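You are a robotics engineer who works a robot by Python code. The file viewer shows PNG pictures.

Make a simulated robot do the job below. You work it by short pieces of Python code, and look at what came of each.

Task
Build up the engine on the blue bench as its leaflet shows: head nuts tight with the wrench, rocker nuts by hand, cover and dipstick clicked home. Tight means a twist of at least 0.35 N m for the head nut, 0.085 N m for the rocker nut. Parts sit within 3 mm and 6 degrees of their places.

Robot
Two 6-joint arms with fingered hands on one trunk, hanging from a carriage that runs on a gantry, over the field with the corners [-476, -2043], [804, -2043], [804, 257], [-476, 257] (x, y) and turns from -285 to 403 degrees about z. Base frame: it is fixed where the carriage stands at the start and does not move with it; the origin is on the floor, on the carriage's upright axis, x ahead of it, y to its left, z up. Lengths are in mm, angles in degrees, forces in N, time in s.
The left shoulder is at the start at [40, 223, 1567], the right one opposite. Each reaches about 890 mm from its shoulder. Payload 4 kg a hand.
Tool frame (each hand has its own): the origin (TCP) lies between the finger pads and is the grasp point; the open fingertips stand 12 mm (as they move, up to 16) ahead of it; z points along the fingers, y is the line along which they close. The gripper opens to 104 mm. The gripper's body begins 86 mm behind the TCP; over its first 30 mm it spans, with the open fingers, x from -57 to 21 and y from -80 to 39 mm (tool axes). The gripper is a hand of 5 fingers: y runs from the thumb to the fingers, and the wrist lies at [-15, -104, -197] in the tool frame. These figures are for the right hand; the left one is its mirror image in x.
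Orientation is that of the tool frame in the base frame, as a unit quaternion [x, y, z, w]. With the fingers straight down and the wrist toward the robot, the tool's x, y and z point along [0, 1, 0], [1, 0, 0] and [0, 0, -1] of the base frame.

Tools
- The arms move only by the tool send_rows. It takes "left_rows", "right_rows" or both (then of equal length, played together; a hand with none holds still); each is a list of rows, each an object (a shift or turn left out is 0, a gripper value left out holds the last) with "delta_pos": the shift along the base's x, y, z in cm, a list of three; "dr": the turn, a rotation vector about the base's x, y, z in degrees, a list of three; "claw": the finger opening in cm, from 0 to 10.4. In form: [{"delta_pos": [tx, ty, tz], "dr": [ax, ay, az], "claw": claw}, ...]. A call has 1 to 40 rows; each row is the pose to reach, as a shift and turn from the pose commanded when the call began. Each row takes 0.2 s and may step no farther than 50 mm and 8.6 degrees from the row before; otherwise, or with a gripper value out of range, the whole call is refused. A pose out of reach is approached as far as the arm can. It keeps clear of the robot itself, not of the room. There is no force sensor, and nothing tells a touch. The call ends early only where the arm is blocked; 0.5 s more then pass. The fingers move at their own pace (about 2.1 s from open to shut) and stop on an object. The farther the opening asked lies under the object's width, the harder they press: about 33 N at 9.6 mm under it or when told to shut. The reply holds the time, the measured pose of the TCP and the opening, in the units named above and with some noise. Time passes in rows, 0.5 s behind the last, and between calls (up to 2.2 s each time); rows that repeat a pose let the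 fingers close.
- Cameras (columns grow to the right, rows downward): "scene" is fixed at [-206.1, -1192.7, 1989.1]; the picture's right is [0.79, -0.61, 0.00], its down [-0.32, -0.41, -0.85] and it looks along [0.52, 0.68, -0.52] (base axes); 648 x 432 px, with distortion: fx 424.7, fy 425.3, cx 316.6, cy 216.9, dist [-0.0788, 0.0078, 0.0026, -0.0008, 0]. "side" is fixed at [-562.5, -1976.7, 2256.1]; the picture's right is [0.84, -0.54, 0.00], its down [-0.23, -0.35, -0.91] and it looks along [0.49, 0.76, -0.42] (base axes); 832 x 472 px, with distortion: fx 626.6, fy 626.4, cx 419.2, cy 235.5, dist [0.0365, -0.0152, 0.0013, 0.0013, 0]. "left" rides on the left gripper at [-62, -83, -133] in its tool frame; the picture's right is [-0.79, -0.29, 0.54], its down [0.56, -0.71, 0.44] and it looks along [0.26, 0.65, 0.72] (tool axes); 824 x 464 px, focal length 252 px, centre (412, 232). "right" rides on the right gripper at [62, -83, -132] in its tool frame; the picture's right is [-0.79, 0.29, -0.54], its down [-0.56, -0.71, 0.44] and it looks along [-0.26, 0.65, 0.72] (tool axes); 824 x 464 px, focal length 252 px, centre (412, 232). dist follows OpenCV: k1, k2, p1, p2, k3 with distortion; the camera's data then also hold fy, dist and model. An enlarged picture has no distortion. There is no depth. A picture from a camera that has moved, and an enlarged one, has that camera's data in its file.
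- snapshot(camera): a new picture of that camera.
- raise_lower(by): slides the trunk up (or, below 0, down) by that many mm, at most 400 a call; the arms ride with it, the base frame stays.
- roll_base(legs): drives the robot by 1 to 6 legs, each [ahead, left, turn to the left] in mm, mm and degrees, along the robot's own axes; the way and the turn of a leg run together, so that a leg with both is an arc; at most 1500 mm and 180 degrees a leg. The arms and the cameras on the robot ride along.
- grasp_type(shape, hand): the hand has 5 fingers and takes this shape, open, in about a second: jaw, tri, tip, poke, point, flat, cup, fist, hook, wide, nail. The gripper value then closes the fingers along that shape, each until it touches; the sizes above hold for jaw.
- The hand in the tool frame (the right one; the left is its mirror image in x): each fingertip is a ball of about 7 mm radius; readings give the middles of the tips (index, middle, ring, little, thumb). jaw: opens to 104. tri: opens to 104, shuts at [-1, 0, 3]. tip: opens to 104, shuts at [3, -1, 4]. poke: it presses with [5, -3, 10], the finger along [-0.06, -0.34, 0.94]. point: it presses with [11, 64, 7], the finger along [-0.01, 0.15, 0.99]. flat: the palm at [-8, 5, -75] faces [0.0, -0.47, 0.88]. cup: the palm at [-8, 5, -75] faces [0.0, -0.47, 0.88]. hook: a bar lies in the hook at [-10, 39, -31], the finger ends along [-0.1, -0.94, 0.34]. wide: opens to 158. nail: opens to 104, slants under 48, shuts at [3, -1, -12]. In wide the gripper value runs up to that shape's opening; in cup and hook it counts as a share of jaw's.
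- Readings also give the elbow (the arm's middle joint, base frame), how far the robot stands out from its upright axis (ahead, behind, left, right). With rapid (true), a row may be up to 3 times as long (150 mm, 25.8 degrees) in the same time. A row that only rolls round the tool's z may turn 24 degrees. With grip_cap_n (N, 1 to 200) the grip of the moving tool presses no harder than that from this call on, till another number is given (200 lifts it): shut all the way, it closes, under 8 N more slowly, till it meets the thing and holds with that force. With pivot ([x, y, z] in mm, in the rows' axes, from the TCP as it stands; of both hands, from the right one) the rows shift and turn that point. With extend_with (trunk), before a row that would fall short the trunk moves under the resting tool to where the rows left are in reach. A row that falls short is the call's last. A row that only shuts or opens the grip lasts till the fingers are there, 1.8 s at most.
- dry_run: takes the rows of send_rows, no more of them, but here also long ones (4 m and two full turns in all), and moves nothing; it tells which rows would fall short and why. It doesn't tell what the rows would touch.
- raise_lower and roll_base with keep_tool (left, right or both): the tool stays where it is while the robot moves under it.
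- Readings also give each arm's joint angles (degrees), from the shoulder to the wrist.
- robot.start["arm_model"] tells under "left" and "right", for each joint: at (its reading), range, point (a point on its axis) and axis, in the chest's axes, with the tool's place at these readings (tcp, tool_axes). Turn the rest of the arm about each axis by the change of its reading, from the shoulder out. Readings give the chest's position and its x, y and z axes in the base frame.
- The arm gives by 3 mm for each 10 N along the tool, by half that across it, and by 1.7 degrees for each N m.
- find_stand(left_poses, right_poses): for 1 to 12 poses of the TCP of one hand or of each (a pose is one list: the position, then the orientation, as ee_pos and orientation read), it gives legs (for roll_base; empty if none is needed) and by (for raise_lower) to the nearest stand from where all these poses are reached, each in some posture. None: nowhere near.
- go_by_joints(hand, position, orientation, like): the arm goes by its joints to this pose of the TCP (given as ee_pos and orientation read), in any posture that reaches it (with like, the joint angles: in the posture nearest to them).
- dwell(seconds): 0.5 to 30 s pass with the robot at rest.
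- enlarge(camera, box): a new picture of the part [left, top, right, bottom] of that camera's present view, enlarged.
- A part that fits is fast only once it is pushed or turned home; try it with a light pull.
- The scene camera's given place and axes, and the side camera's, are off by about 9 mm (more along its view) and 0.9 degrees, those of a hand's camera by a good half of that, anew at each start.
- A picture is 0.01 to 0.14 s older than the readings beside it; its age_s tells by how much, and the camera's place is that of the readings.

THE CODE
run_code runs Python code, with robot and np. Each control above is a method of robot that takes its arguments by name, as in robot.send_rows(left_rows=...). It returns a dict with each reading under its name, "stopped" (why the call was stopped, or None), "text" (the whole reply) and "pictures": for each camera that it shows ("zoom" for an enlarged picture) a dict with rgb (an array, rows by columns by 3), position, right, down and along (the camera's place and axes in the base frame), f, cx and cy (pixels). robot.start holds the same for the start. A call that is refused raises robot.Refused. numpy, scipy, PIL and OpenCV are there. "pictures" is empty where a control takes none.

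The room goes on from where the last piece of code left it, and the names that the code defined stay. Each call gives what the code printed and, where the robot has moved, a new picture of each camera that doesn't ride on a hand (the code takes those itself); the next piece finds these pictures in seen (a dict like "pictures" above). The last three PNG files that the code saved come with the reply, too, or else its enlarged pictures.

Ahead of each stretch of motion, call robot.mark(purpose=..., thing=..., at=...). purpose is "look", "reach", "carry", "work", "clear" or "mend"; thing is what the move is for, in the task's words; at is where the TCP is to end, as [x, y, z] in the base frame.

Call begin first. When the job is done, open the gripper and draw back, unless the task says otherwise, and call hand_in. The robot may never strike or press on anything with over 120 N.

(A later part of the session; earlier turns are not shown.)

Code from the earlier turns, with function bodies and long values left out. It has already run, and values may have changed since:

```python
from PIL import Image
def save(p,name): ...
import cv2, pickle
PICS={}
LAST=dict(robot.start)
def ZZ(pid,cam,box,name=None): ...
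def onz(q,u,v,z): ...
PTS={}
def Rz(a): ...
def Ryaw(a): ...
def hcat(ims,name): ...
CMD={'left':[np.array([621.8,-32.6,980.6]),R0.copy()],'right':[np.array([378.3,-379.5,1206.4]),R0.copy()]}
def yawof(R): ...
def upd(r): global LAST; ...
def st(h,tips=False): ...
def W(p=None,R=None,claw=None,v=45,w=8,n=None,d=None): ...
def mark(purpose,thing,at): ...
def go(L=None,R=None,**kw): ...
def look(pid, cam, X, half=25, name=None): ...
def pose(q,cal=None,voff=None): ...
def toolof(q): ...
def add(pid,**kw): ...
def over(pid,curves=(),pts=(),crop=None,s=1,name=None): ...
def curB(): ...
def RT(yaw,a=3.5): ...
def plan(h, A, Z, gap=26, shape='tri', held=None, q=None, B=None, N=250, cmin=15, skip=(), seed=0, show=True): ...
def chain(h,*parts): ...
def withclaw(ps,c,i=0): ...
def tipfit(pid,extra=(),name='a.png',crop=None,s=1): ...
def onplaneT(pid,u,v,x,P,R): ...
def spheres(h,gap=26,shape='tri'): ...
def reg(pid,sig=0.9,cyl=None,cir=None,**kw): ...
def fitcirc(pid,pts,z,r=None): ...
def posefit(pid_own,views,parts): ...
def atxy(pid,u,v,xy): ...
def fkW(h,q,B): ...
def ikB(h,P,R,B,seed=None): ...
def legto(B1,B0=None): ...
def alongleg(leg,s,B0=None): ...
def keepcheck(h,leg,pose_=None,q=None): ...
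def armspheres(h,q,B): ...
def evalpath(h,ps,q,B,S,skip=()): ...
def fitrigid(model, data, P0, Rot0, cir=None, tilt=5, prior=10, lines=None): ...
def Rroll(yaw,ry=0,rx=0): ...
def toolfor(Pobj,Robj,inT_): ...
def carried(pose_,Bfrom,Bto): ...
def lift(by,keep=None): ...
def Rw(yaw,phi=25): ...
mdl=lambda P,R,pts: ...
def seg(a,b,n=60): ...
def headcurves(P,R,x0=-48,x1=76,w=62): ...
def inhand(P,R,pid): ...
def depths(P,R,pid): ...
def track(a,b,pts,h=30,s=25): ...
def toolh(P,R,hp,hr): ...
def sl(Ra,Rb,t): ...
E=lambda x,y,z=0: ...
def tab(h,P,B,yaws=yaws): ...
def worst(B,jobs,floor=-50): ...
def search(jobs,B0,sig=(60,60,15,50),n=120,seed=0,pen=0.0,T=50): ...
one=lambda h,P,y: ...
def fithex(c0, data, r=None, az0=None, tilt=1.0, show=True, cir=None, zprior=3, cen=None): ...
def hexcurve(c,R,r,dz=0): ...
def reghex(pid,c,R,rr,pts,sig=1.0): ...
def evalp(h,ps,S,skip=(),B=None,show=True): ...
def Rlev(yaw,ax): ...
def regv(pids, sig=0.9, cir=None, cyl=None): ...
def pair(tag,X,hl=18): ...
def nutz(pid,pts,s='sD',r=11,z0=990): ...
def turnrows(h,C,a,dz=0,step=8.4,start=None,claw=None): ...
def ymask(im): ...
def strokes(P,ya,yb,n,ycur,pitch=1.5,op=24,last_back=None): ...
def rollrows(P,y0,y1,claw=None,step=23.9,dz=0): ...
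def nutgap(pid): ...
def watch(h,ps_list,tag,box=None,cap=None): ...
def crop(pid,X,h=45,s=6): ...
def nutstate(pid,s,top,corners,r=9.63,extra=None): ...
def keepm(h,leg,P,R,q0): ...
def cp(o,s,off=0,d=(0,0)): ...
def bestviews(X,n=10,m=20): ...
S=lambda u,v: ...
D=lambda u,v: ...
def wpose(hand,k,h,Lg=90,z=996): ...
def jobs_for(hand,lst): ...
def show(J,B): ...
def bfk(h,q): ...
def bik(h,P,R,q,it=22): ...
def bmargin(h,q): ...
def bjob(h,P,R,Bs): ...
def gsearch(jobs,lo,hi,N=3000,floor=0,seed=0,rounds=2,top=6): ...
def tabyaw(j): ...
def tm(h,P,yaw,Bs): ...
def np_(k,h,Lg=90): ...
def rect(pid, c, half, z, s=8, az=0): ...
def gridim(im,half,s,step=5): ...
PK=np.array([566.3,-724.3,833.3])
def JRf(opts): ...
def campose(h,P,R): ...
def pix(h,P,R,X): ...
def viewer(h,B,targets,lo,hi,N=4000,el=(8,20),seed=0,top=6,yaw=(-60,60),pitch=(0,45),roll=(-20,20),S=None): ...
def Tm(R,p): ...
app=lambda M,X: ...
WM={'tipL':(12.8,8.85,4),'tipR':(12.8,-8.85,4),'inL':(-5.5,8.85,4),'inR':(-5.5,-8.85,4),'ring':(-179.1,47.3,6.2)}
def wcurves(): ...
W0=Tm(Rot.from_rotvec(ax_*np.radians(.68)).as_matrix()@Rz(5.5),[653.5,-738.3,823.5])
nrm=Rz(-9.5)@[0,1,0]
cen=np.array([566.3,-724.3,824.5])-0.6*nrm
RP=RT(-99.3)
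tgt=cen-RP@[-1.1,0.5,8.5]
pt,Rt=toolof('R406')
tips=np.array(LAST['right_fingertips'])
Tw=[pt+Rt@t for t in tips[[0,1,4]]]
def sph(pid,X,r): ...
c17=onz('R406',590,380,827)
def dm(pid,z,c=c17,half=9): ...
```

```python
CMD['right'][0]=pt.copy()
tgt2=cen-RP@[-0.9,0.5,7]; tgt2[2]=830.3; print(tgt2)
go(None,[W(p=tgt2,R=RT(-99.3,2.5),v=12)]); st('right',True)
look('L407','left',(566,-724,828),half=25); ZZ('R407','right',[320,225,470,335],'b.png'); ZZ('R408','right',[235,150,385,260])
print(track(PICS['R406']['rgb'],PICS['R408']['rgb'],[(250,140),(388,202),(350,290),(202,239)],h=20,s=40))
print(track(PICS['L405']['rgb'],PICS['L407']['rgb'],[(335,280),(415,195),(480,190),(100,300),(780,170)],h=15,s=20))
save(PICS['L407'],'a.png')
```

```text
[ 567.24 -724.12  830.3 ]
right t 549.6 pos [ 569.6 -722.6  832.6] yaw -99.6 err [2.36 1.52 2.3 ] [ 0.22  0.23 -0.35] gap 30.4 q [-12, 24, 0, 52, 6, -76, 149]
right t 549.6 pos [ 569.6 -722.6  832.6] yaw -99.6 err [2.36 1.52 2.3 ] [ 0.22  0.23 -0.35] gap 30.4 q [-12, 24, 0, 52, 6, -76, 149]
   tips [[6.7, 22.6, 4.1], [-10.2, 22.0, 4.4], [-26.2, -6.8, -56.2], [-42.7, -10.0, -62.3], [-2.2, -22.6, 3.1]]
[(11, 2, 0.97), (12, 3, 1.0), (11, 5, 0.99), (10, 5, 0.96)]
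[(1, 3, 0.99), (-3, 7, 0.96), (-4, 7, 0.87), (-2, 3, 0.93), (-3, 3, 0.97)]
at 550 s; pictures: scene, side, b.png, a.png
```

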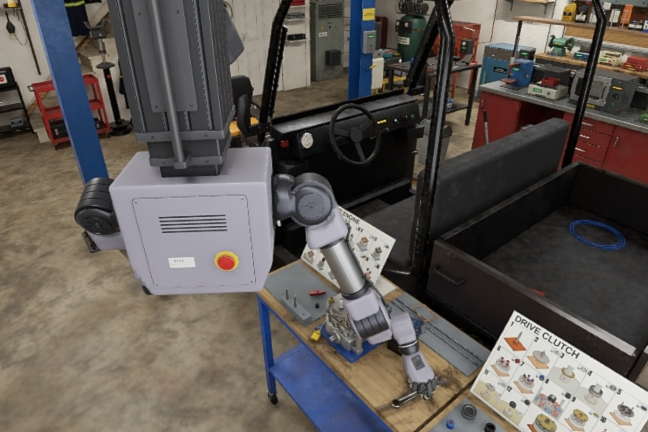

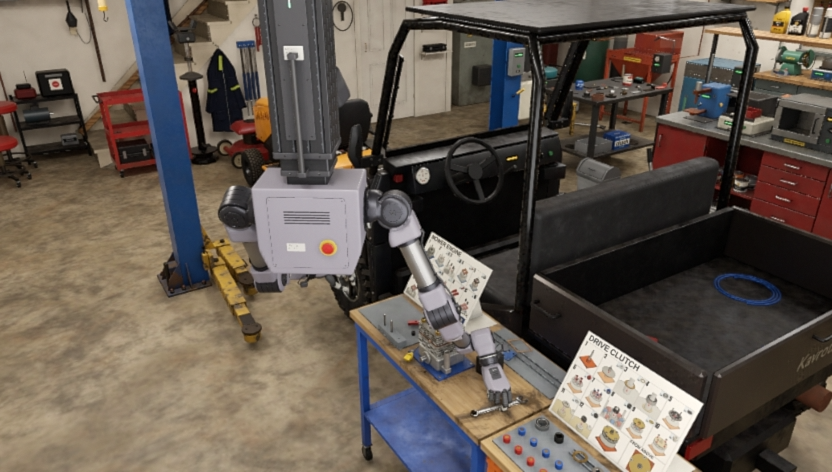

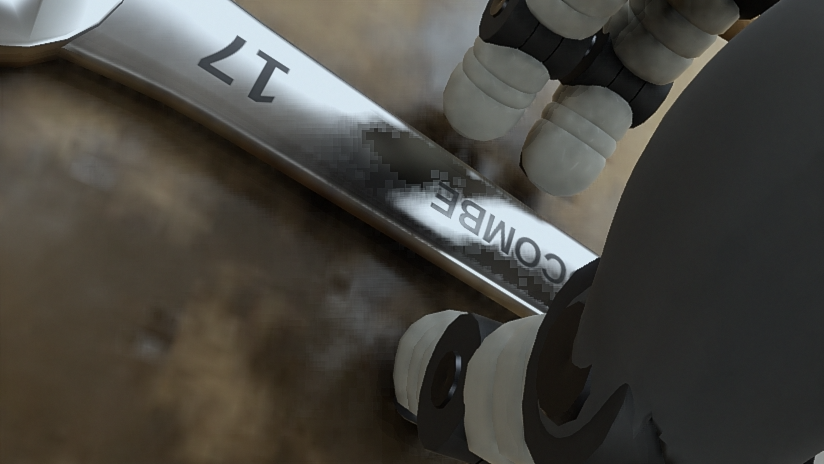

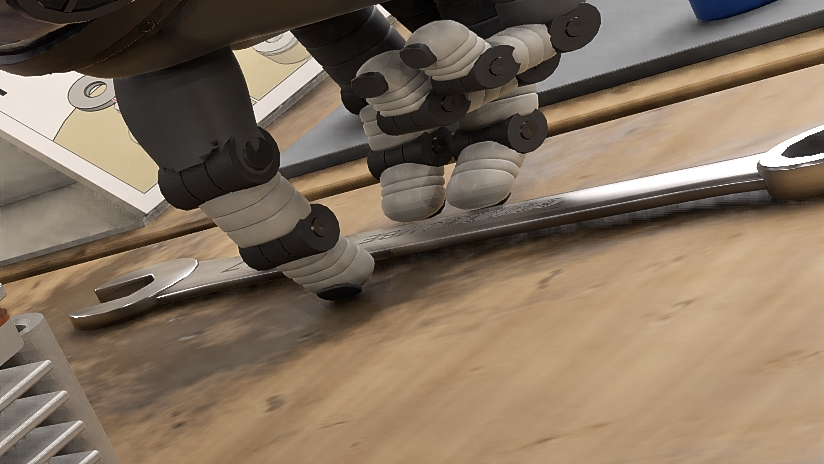

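```python
go(None,[W(claw=0,n=1)],cap=14); st('right',True)
look('L409','left',(566,-724,828),half=25,name='a.png'); ZZ('R409','right',[320,225,470,335],'b.png'); ZZ('R410','right',[235,150,385,260],'c.png')
```

```text
right t 551.5 pos [ 569.9 -723.4  832.5] yaw -99.4 err [2.66 0.72 2.2 ] [-0.04 -0.09 -0.11] gap 11.8 q [-13, 24, 0, 52, 6, -75, 149]
right t 551.5 pos [ 569.9 -723.4  832.5] yaw -99.4 err [2.66 0.72 2.2 ] [-0.04 -0.09 -0.11] gap 11.8 q [-13, 24, 0, 52, 6, -75, 149]
   tips [[6.7, 15.6, 4.0], [-9.9, 15.2, 3.2], [-26.5, -6.9, -58.2], [-41.8, -9.1, -64.6], [-0.6, -12.0, 2.4]]
at 552 s; pictures: scene, side, a.png, b.png, c.png
```

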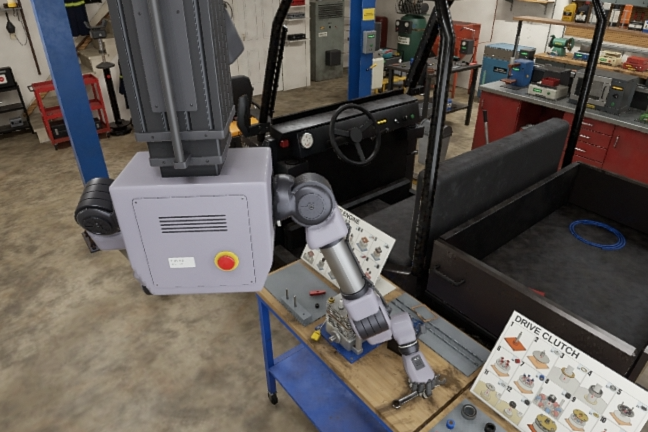

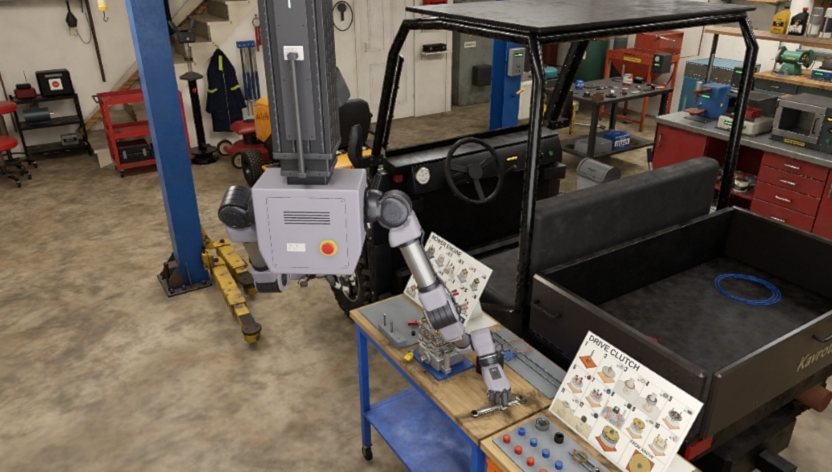

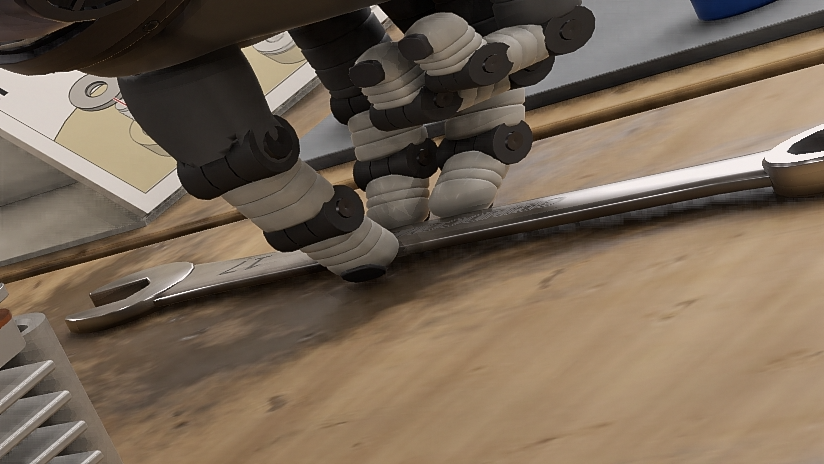

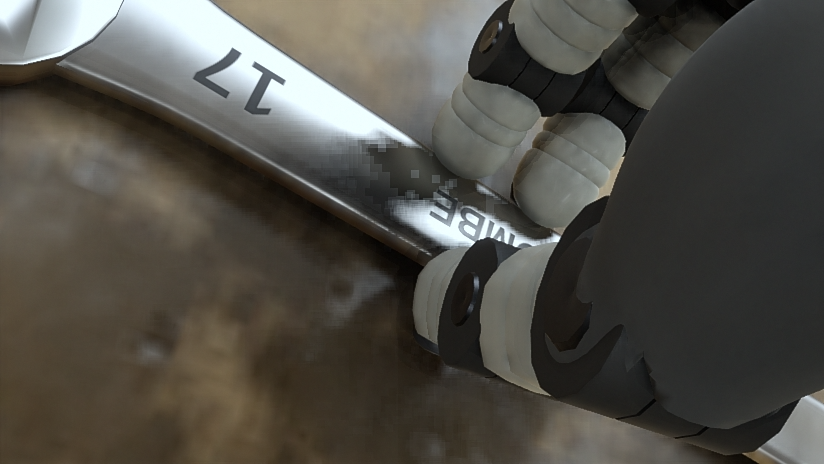

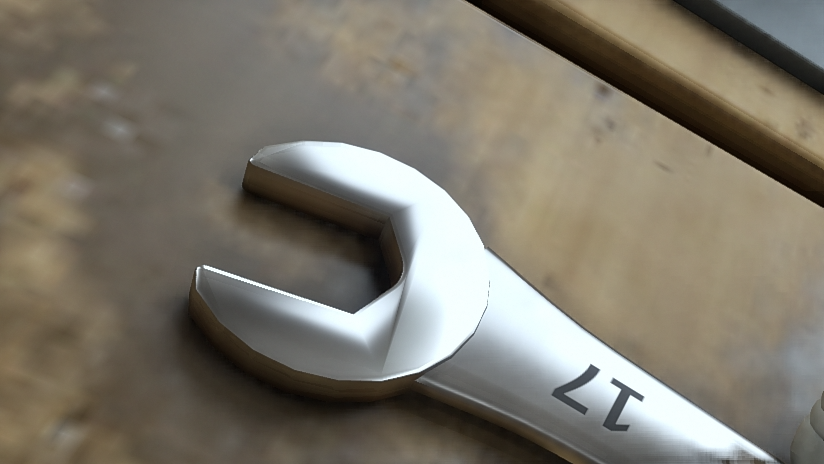

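```python
mark('carry','wrench',np_('D',-41))
go(None,[W(d=[0,0,13],v=6.5)]); st('right',True)
look('L411','left',(566,-724,828),half=25,name='a.png'); ZZ('R411','right',[320,225,470,335],'b.png'); ZZ('R412','right',[235,150,385,260],'c.png')
print(track(PICS['R410']['rgb'],PICS['R412']['rgb'],[(250,160),(390,222),(353,313),(204,266),(598,398)],h=20,s=60))
```

```text
right t 552.4 pos [ 567.1 -724.3  843.4] yaw -99.3 err [-0.14 -0.18  0.1 ] [-0.27 -0.07  0.  ] gap 9.4 q [-15, 24, 0, 57, 7, -78, 150]
right t 552.4 pos [ 567.1 -724.3  843.4] yaw -99.3 err [-0.14 -0.18  0.1 ] [-0.27 -0.07  0.  ] gap 9.4 q [-15, 24, 0, 57, 7, -78, 150]
   tips [[5.6, 9.9, 2.6], [-10.8, 12.3, 1.8], [-26.3, -5.6, -60.1], [-41.6, -9.2, -65.9], [1.0, -3.7, 1.1]]
[(-28, 38, 0.98), (-33, 34, 0.99), (-33, 33, 0.98), (-28, 37, 0.94), (-40, 26, 0.98)]
at 553 s; pictures: scene, side, a.png, b.png, c.png
```

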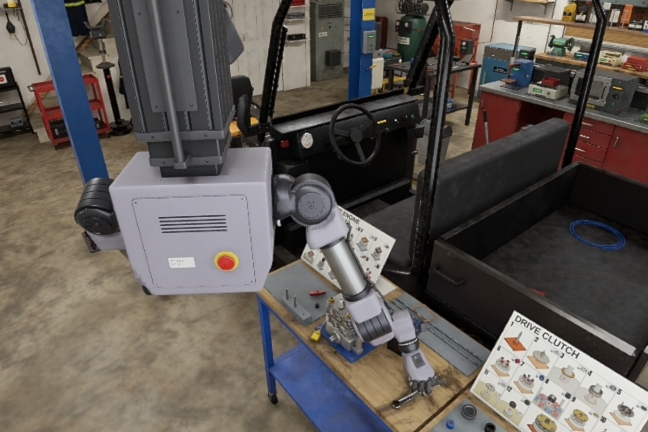

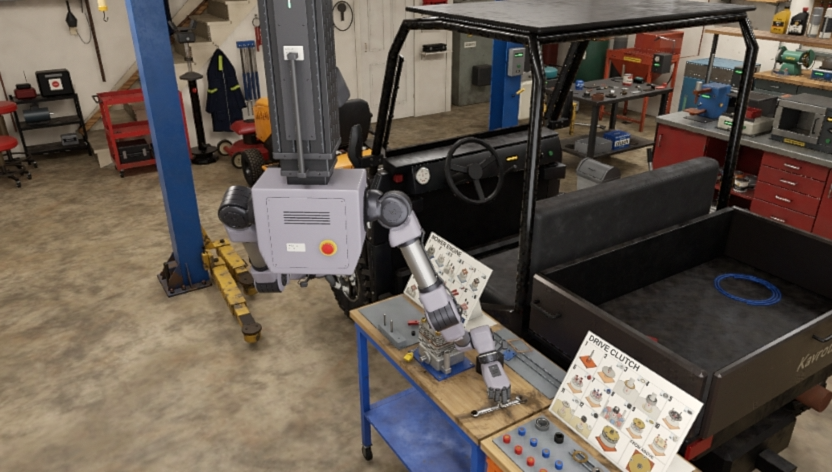

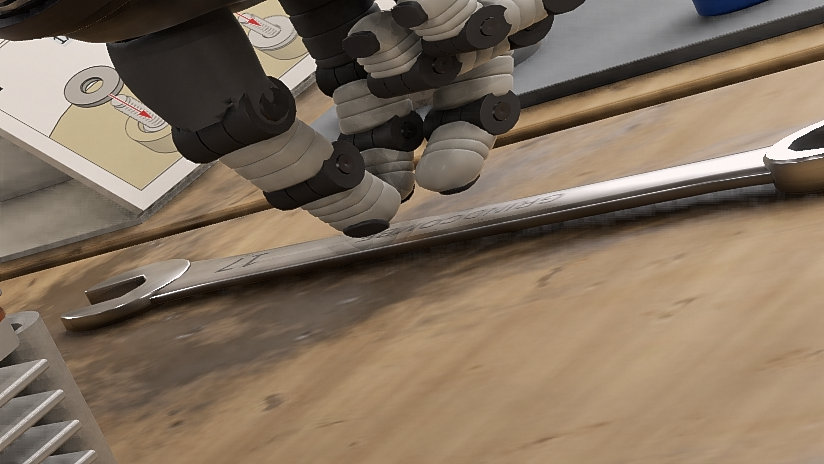

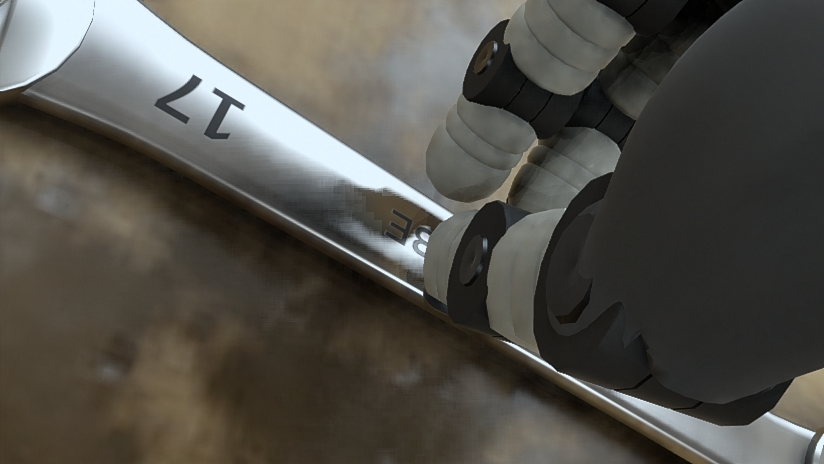

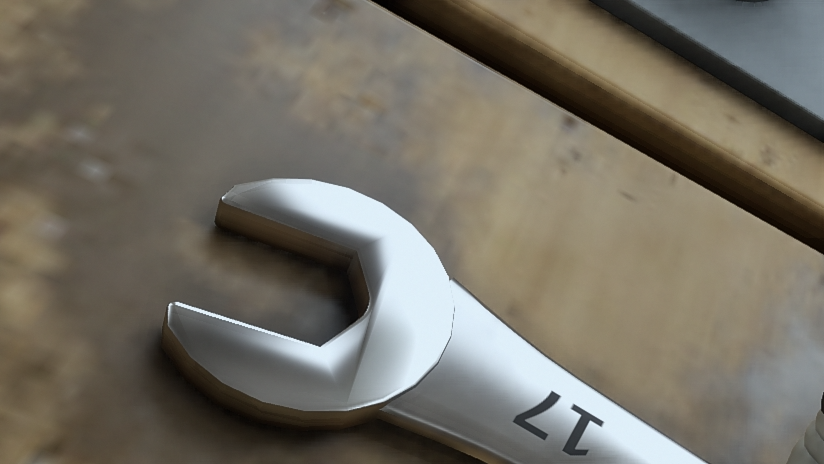

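```python
mark('mend','wrench',PK)
upd(robot.grasp_type(shape='nail',hand='right')); st('right',True)
RN=Ryaw(-107); cen=np.array([566.3,-724.3,825.5])+0.3*nrm
tn=cen-RN@[3.8,0,0]; tn[2]=827; print(tn,ikB('right',tn-[0,0,10],RN,curB()))
p=CMD['right'][0]
go(None,[W(p=[tn[0],tn[1],p[2]],R=RN,claw=30,n=7),W(p=tn,n=3)],cap=8); st('right',True)
look('L413','left',(566,-724,828),half=25,name='a.png'); ZZ('R413','right',[320,205,470,315],'b.png'); ZZ('R414','right',[235,150,385,260],'c.png')
```

```text
right t 553.4 pos [ 566.5 -724.4  844.5] yaw -99.3 err [-0.74 -0.28  1.2 ] [-0.27 -0.07  0.  ] gap 97.9 q [-15, 24, 0, 57, 7, -78, 150]
   tips [[11.4, 56.1, 3.8], [-10.8, -5.8, -44.9], [-26.4, -7.0, -54.9], [-41.6, -10.4, -62.3], [0.4, -56.0, 3.0]]
[ 562.72 -722.89  827.  ] (np.float64(16.1), array([-10.,  24.,   0.,  46.,  11., -73., 152.]))
right t 556.2 pos [ 563.5 -721.7  827.1] yaw -106.9 err [0.78 1.19 0.1 ] [0.13 0.1  0.09] gap 29.9 q [-12, 25, 0, 52, 13, -76, 152]
right t 556.2 pos [ 563.5 -721.7  827.1] yaw -106.9 err [0.78 1.19 0.1 ] [0.13 0.1  0.09] gap 29.9 q [-12, 25, 0, 52, 13, -76, 152]
   tips [[7.5, 20.9, -11.8], [-9.8, -3.5, -47.6], [-25.7, -7.9, -56.1], [-41.7, -9.0, -62.5], [0.6, -23.4, -13.1]]
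at 556 s; pictures: scene, side, a.png, b.png, c.png
```

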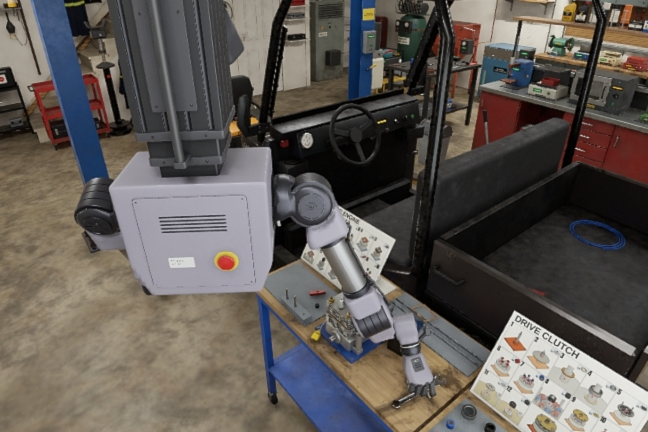

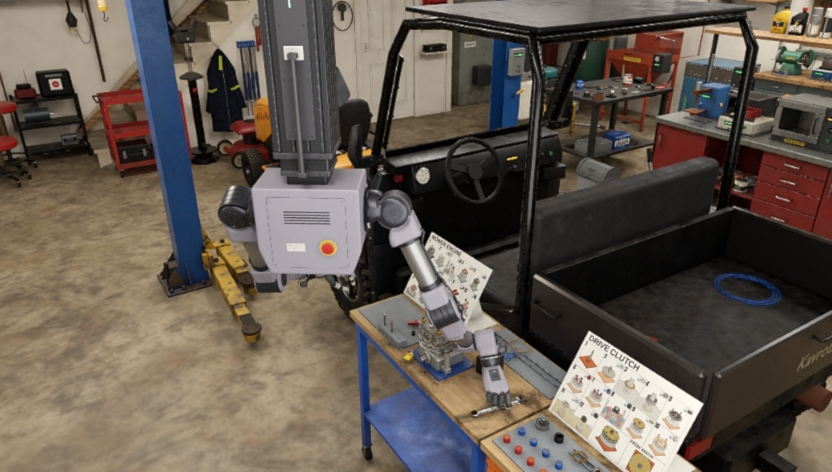

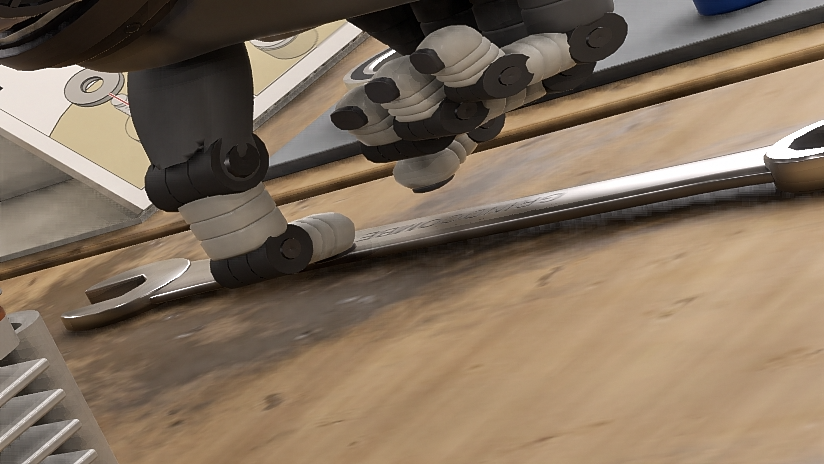

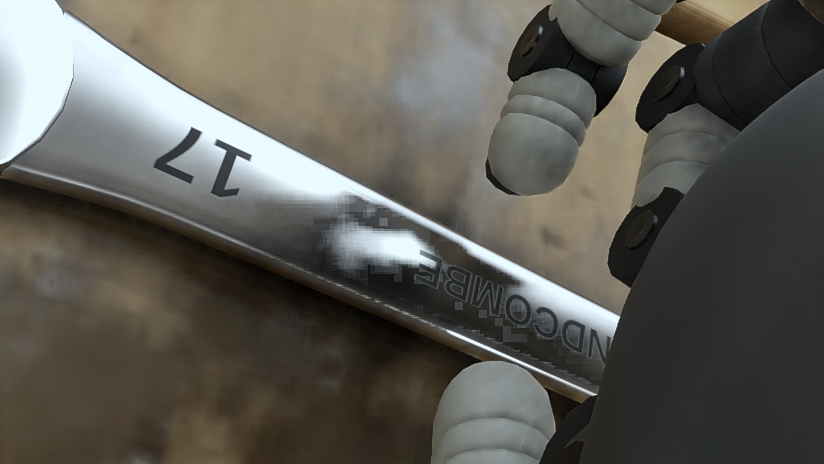

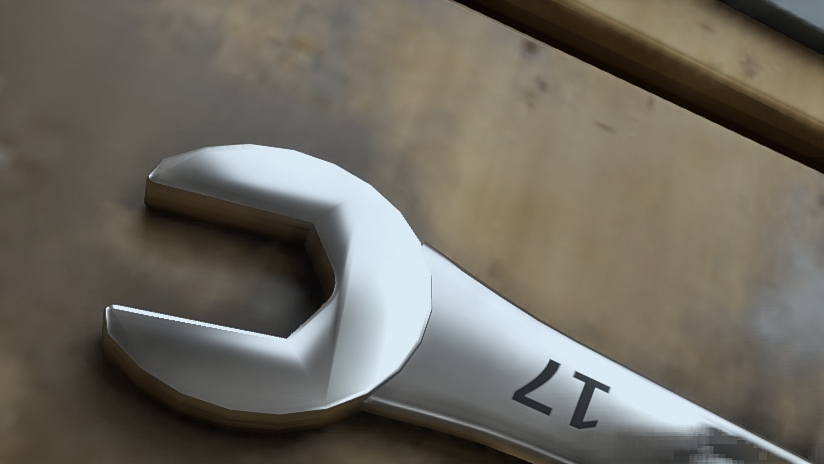

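```python
WMa={k:np.array(v,float) for k,v in WM.items()}
print(track(PICS['L405']['rgb'],PICS['L413']['rgb'],[(700,30),(130,200),(60,60)],h=15,s=20))
P,R=fitrigid(WMa,{'R414':dict(tipR=(149,177),inR=(314,222),inL=(288,338),tipL=(112,305)),'L413':dict(tipL=(62,317),tipR=(86,291))},W0[:3,3],W0[:3,:3],tilt=.2)
W1=Tm(R,P)
over('L413',[app(W1,c) for c in wcurves()],name='a.png'); over('R413',[app(W1,c) for c in wcurves()],name='b.png')
pt,Rt=toolof('R414'); print(pt)
u=np.array([np.cos(np.radians(165)),np.sin(np.radians(165)),0]); GRIPW=np.array([-2.5,0,0])+86*u
print(app(W1,GRIPW),Rt.T@(app(W1,GRIPW)-pt))
```

```text
[(-1, -2, 0.98), (-6, -2, 1.0), (-2, -5, 0.95)]
origin [ 652.89 -735.28  824.79] yaw 7.36 up [ 0.66 -0.09] res [-0.1  1.8 -0.3 -1.9  0.4  0.9 -1.5 -0.3  6.2 -6.3  4.  -2.4]
[ 563.12 -723.22  827.81]
[ 565.18 -724.17  825.82] [2.25 0.31 1.98]
at 556 s; pictures: a.png, b.png
```

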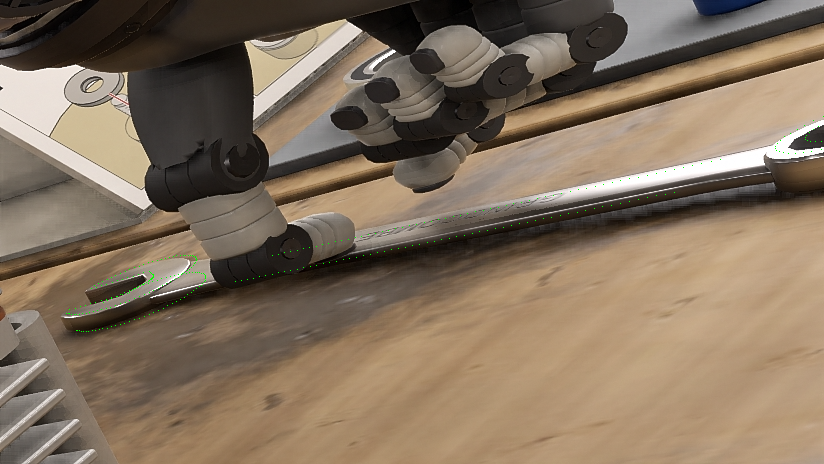

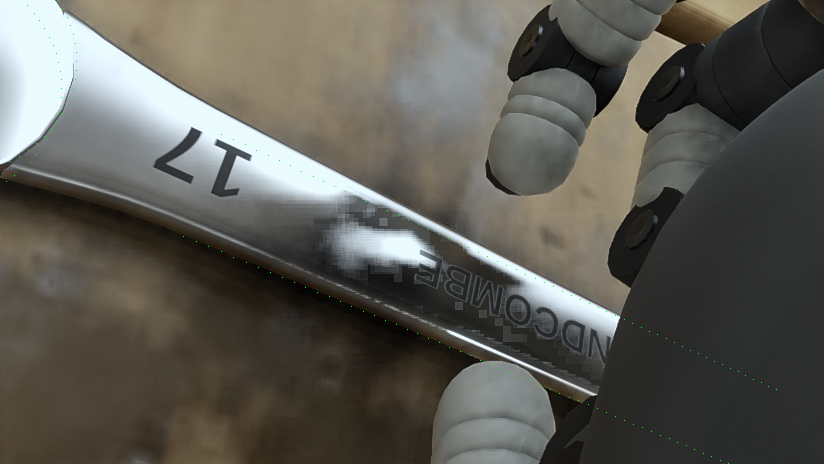

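```python
d=Rt@[-1.0,1.5,0]; 
go(None,[W(d=[d[0],d[1],-12.6],v=7)]); st('right',True)
look('L415','left',(566,-724,828),half=25)
go(None,[W(claw=0,n=1)],cap=7); st('right',True)
look('L416','left',(566,-724,828),half=25); ZZ('R415','right',[320,205,470,315],'b.png'); ZZ('R416','right',[235,150,385,260],'c.png')
hcat([Image.fromarray(PICS[p]['rgb']).crop((160,120,560,345)).resize((800,450),Image.BICUBIC) for p in('L415','L416')],'a.png')
```

```text
right t 556.9 pos [ 563.2 -723.7  815.7] yaw -107.0 err [1.88 0.34 1.3 ] [ 0.13  0.1  -0.02] gap 29.8 q [-9, 24, 0, 45, 11, -72, 152]
right t 556.9 pos [ 563.2 -723.7  815.7] yaw -107.0 err [1.88 0.34 1.3 ] [ 0.13  0.1  -0.02] gap 29.8 q [-9, 24, 0, 45, 11, -72, 152]
   tips [[7.5, 20.9, -11.8], [-9.8, -3.5, -47.6], [-25.2, -7.2, -54.9], [-41.9, -10.0, -62.2], [0.6, -23.4, -13.1]]
right t 558.2 pos [ 562.9 -724.1  815.7] yaw -107.0 err [ 1.58 -0.06  1.3 ] [ 0.13  0.1  -0.02] gap 16.5 q [-9, 24, 0, 45, 11, -72, 152]
right t 558.2 pos [ 562.9 -724.1  815.7] yaw -107.0 err [ 1.58 -0.06  1.3 ] [ 0.13  0.1  -0.02] gap 16.5 q [-9, 24, 0, 45, 11, -72, 152]
   tips [[7.3, 13.2, -11.6], [-10.1, -3.8, -49.0], [-26.3, -7.0, -56.0], [-41.9, -10.0, -62.2], [0.6, -15.5, -13.6]]
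at 558 s; pictures: scene, side, b.png, c.png, a.png
```

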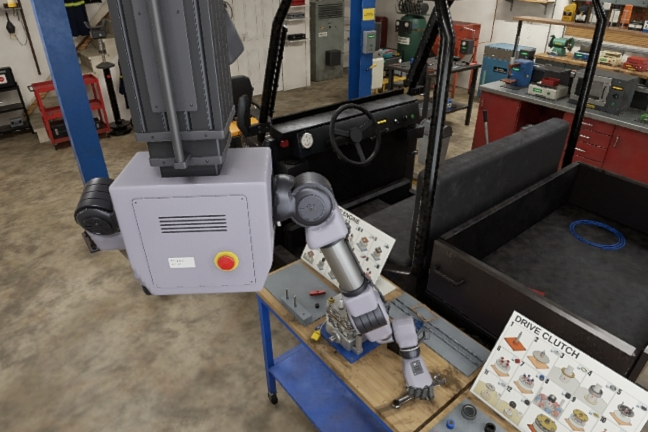

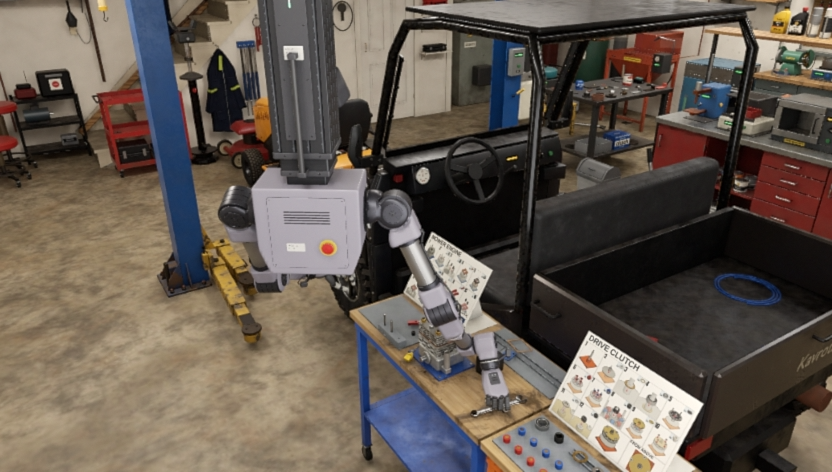

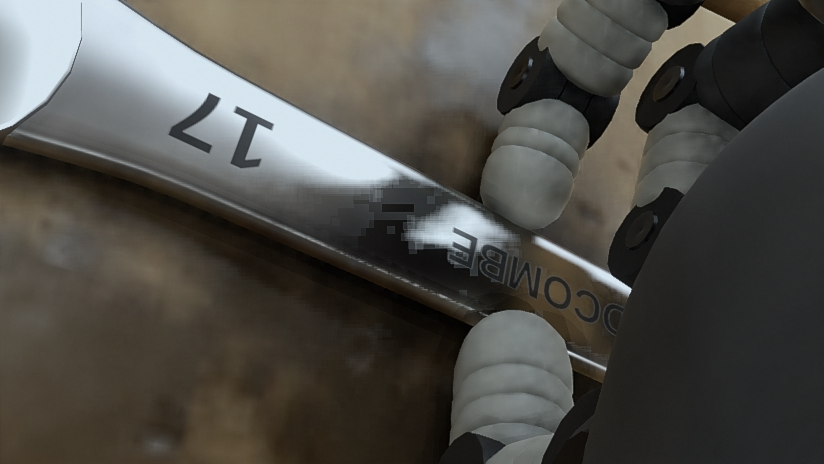

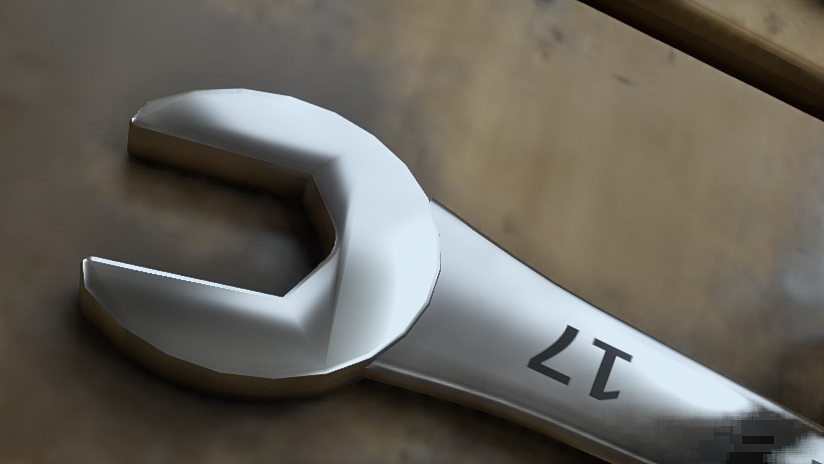

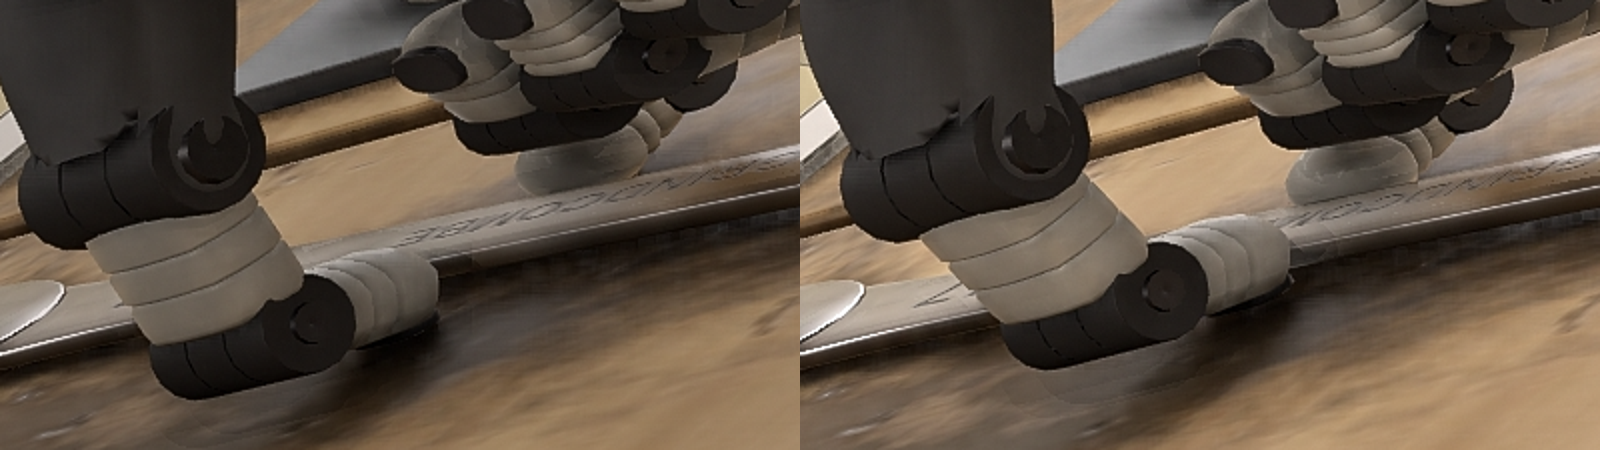

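```python
mark('carry','wrench',np_('D',-41))
go(None,[W(d=[0,0,13],v=6.5)]); st('right',True)
look('L417','left',(566,-724,828),half=25,name='a.png'); ZZ('R417','right',[320,205,470,315],'b.png'); ZZ('R418','right',[235,150,385,260],'c.png')
print(track(PICS['R416']['rgb'],PICS['R418']['rgb'],[(133,122),(313,176),(283,296),(90,258),(580,360)],h=20,s=60))
```

```text
right t 559.3 pos [ 561.8 -723.2  828.7] yaw -106.9 err [0.48 0.84 1.3 ] [0.13 0.1  0.09] gap 11.4 q [-12, 25, 0, 52, 13, -75, 153]
right t 559.3 pos [ 561.8 -723.2  828.7] yaw -106.9 err [0.48 0.84 1.3 ] [0.13 0.1  0.09] gap 11.4 q [-12, 25, 0, 52, 13, -75, 153]
   tips [[7.5, 12.1, -11.4], [-9.9, -3.6, -56.9], [-26.9, -4.7, -64.3], [-42.7, -8.9, -69.9], [0.7, -13.6, -12.3]]
[(40, 11, 0.7), (29, -41, 0.93), (60, 4, 0.66), (-46, -45, 0.36), (-23, 41, 0.72)]
at 559 s; pictures: scene, side, a.png, b.png, c.png
```

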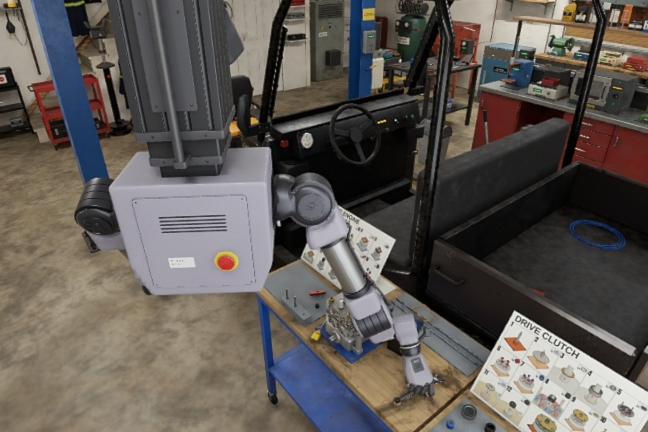

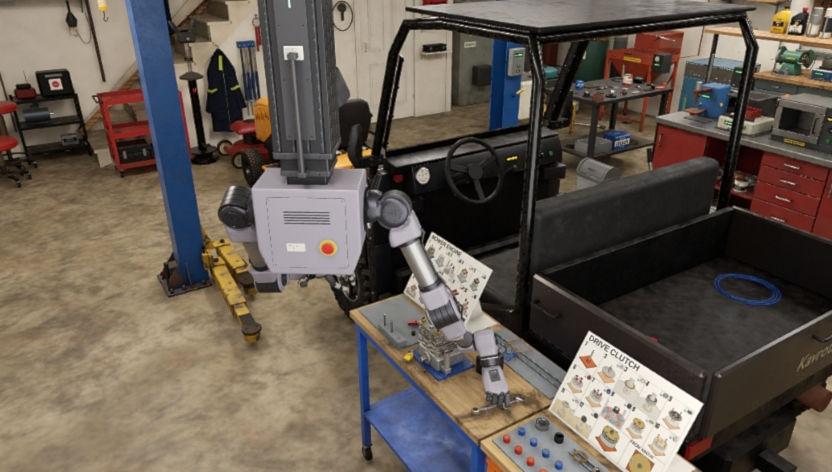

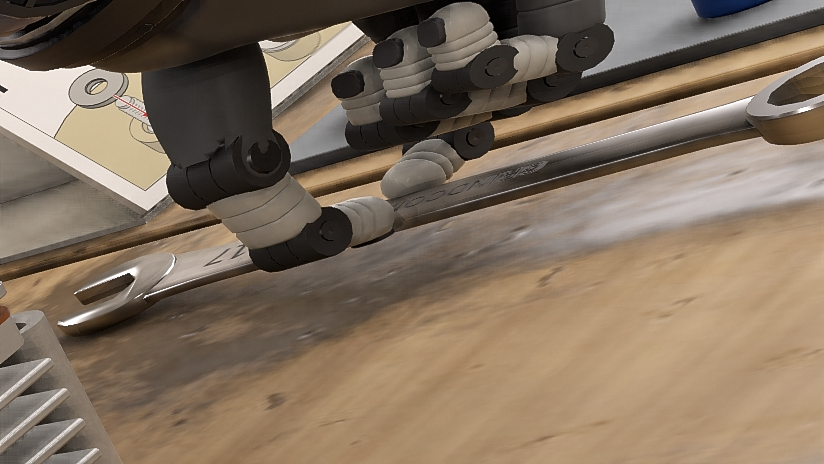

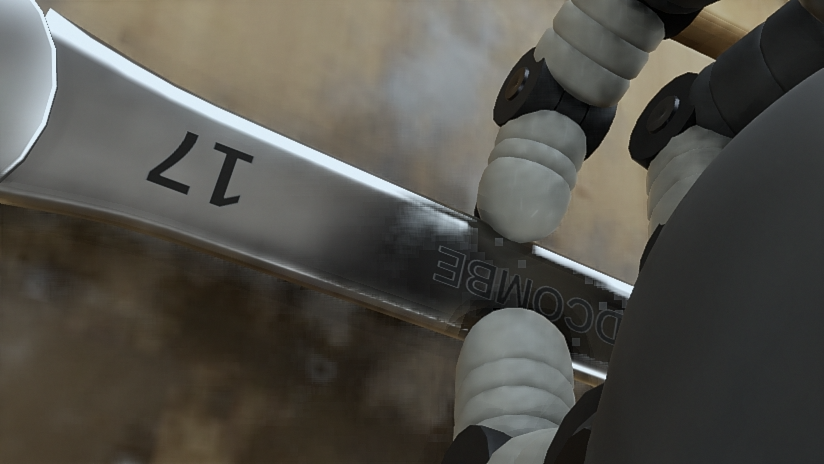

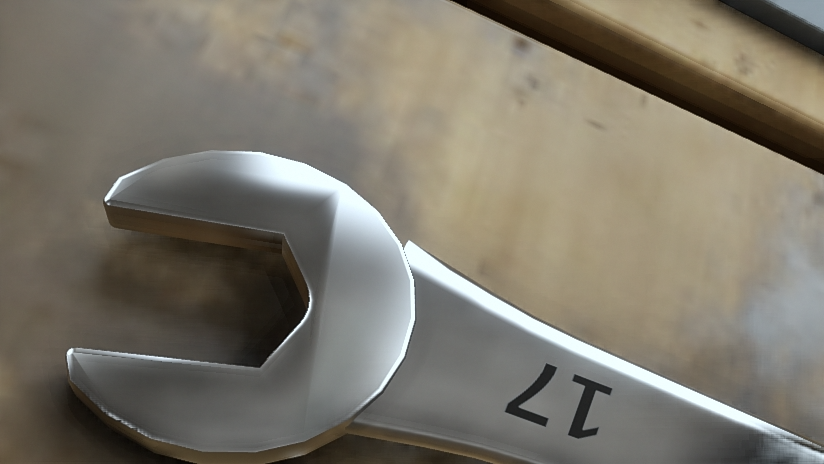

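```python
look('L418','left',(480,-712,850),half=12,name='a.png')
look('S418','scene',(566,-724,835),half=45,name='b.png')
look('D418','side',(566,-724,835),half=45,name='c.png')
```

```text
at 559 s; pictures: a.png, b.png, c.png
```

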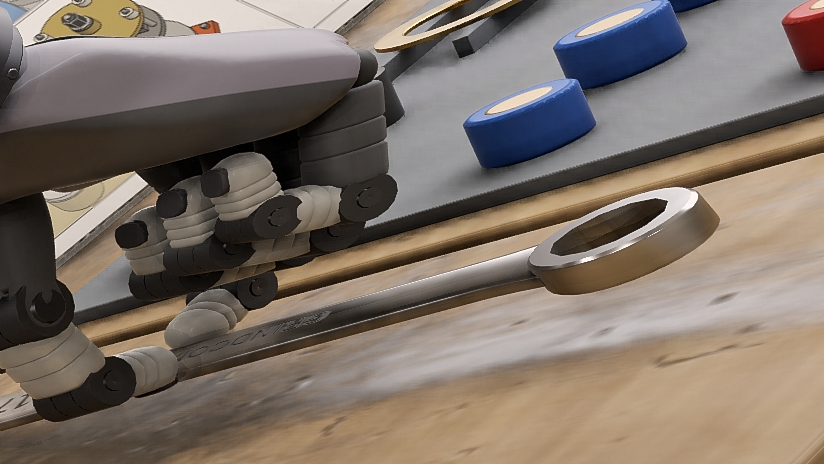

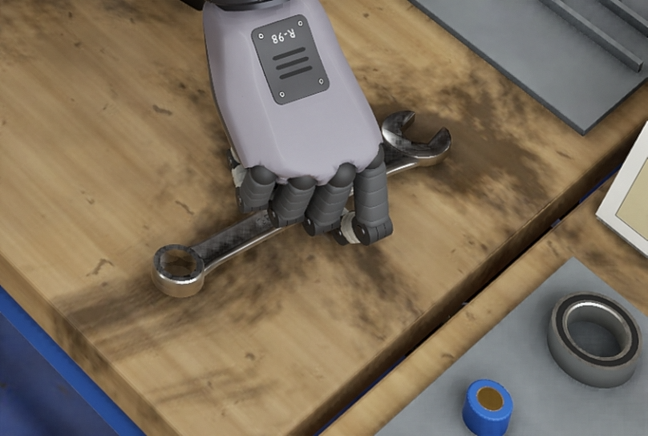

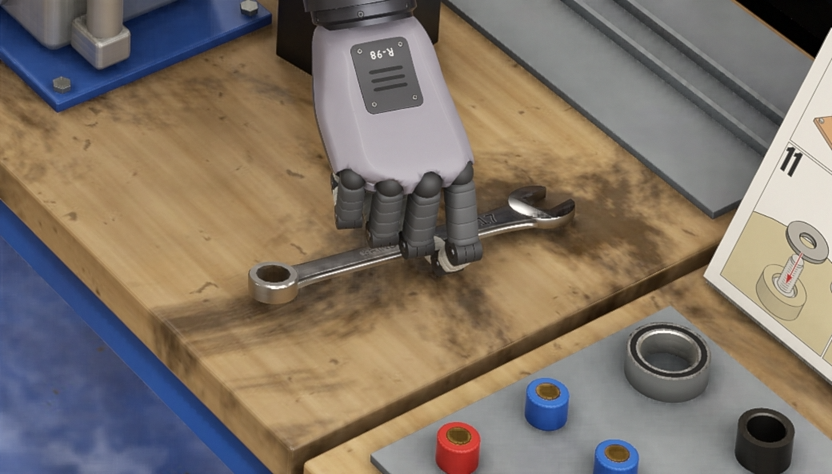

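```python
P,R=fitrigid(WMa,{'R418':dict(tipR=(106,203),inR=(285,234),inL=(261,367),tipL=(71,349)),'L417':dict(tipL=(60,322),tipR=(73,294)),'L418':dict(ring=(609,227)),'S418':dict(ring=(179,263)),'D418':dict(ring=(273,273))},W1[:3,3],W1[:3,:3],tilt=30)
W2=Tm(R,P); pt,Rt=toolof('R418')
Ws=W2[:3,:3]@Rz(-15); print('shaft axes',Ws.round(3), 'roll',np.degrees(np.arcsin(Ws[2,1])),'pitch',np.degrees(np.arcsin(Ws[2,0])))
tips=np.array(LAST['right_fingertips']); g=app(W2,GRIPW)
for t in tips[[0,4]]: print('tip in shaft frame',Ws.T@(pt+Rt@t-g))
over('L417',[app(W2,c) for c in wcurves()],name='a.png'); over('R417',[app(W2,c) for c in wcurves()],name='b.png'); over('L418',[app(W2,c) for c in wcurves()],name='c.png')
```

```text
origin [ 654.16 -731.28  826.96] yaw 8.65 up [5.53 9.81] res [ 0.4  0.5 -1.1 -0.9 -1.9  2.5 -0.2 -0.7  3.6 -3.6  5.9 -2.   5.5 -0.3 -1.1 -1.2 -0.1 -0.3]
shaft axes [[ 0.99  0.09  0.1 ]
 [-0.11  0.98  0.17]
 [-0.08 -0.18  0.98]] roll -10.375204425406338 pitch -4.519721541055292
tip in shaft frame [  1.24 -16.51   2.09]
tip in shaft frame [-0.79  9.41  7.69]
at 559 s; pictures: a.png, b.png, c.png
```

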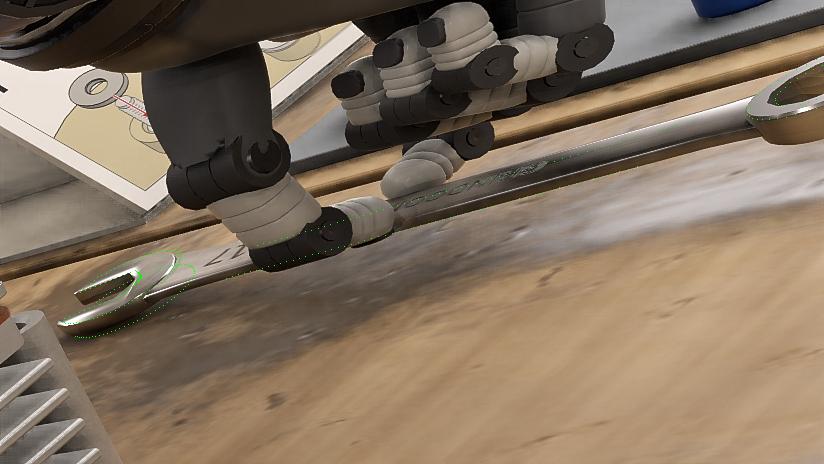

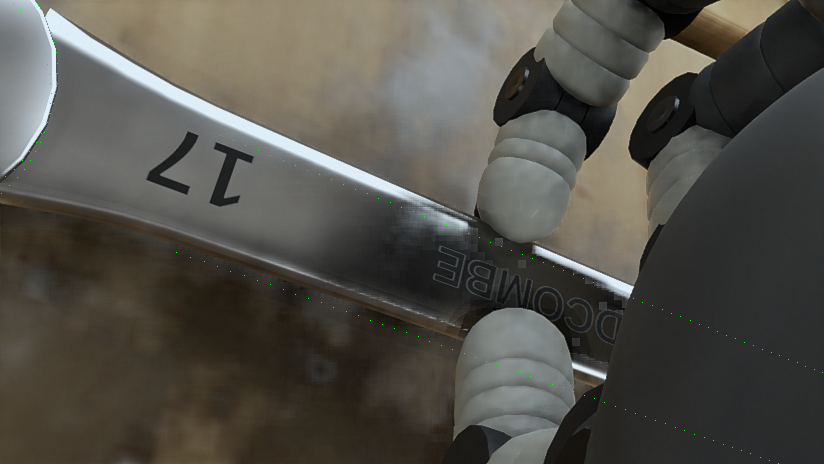

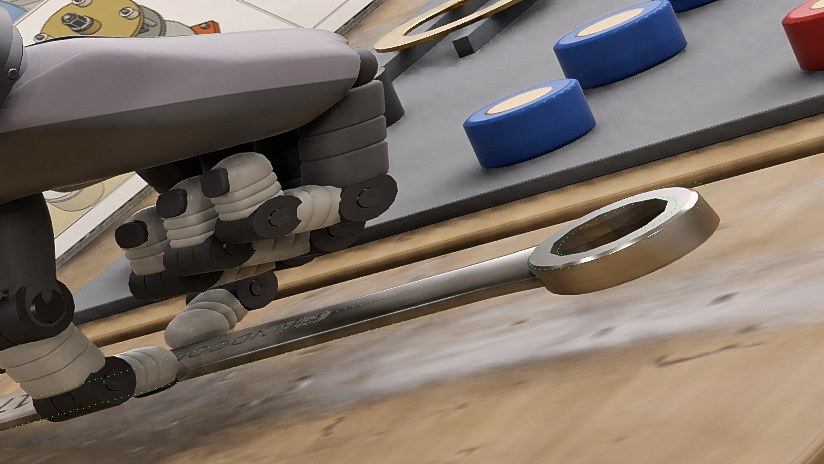

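```python
mark('mend','wrench',PK)
go(None,[W(d=[0,0,-8.5],v=4.5)]); st('right',True)
look('L419','left',(566,-724,828),half=25); ZZ('R419','right',[320,205,470,315])
go(None,[W(claw=0,n=2)],cap=20); st('right',True)
look('L420','left',(566,-724,828),half=25); ZZ('R420','right',[320,205,470,315]); ZZ('R421','right',[235,150,385,260],'c.png')
def vcat(ims,name):
    ims=[Image.fromarray(i) if isinstance(i,np.ndarray) else i for i in ims]
    o=Image.new('RGB',(max(i.width for i in ims),sum(i.height for i in ims))); y=0
    for i in ims: o.paste(i,(0,y)); y+=i.height
    o.save(name); return o
hcat([PICS[p]['rgb'] for p in('L419','L420')],'a.png'); hcat([PICS[p]['rgb'] for p in('R419','R420')],'b.png')
```

```text
right t 560.2 pos [ 563.9 -724.2  818.7] yaw -107.0 err [ 2.58 -0.16 -0.2 ] [ 0.24  0.08 -0.02] gap 12.1 q [-10, 24, 0, 47, 12, -73, 152]
right t 560.2 pos [ 563.9 -724.2  818.7] yaw -107.0 err [ 2.58 -0.16 -0.2 ] [ 0.24  0.08 -0.02] gap 12.1 q [-10, 24, 0, 47, 12, -73, 152]
   tips [[7.5, 12.1, -11.4], [-9.8, -2.9, -57.7], [-26.8, -5.4, -64.5], [-42.7, -6.9, -70.0], [0.7, -13.6, -12.3]]
right t 560.8 pos [ 564.  -724.1  819. ] yaw -106.9 err [ 2.68 -0.06  0.1 ] [0.24 0.08 0.09] gap 10.6 q [-10, 24, 0, 47, 12, -73, 152]
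right t 560.8 pos [ 564.  -724.1  819. ] yaw -106.9 err [ 2.68 -0.06  0.1 ] [0.24 0.08 0.09] gap 10.6 q [-10, 24, 0, 47, 12, -73, 152]
   tips [[7.0, 12.3, -10.8], [-10.1, -1.1, -58.1], [-26.8, -5.4, -64.5], [-42.7, -6.9, -70.0], [-0.7, -12.9, -13.2]]
at 561 s; pictures: scene, side, c.png, a.png, b.png
```

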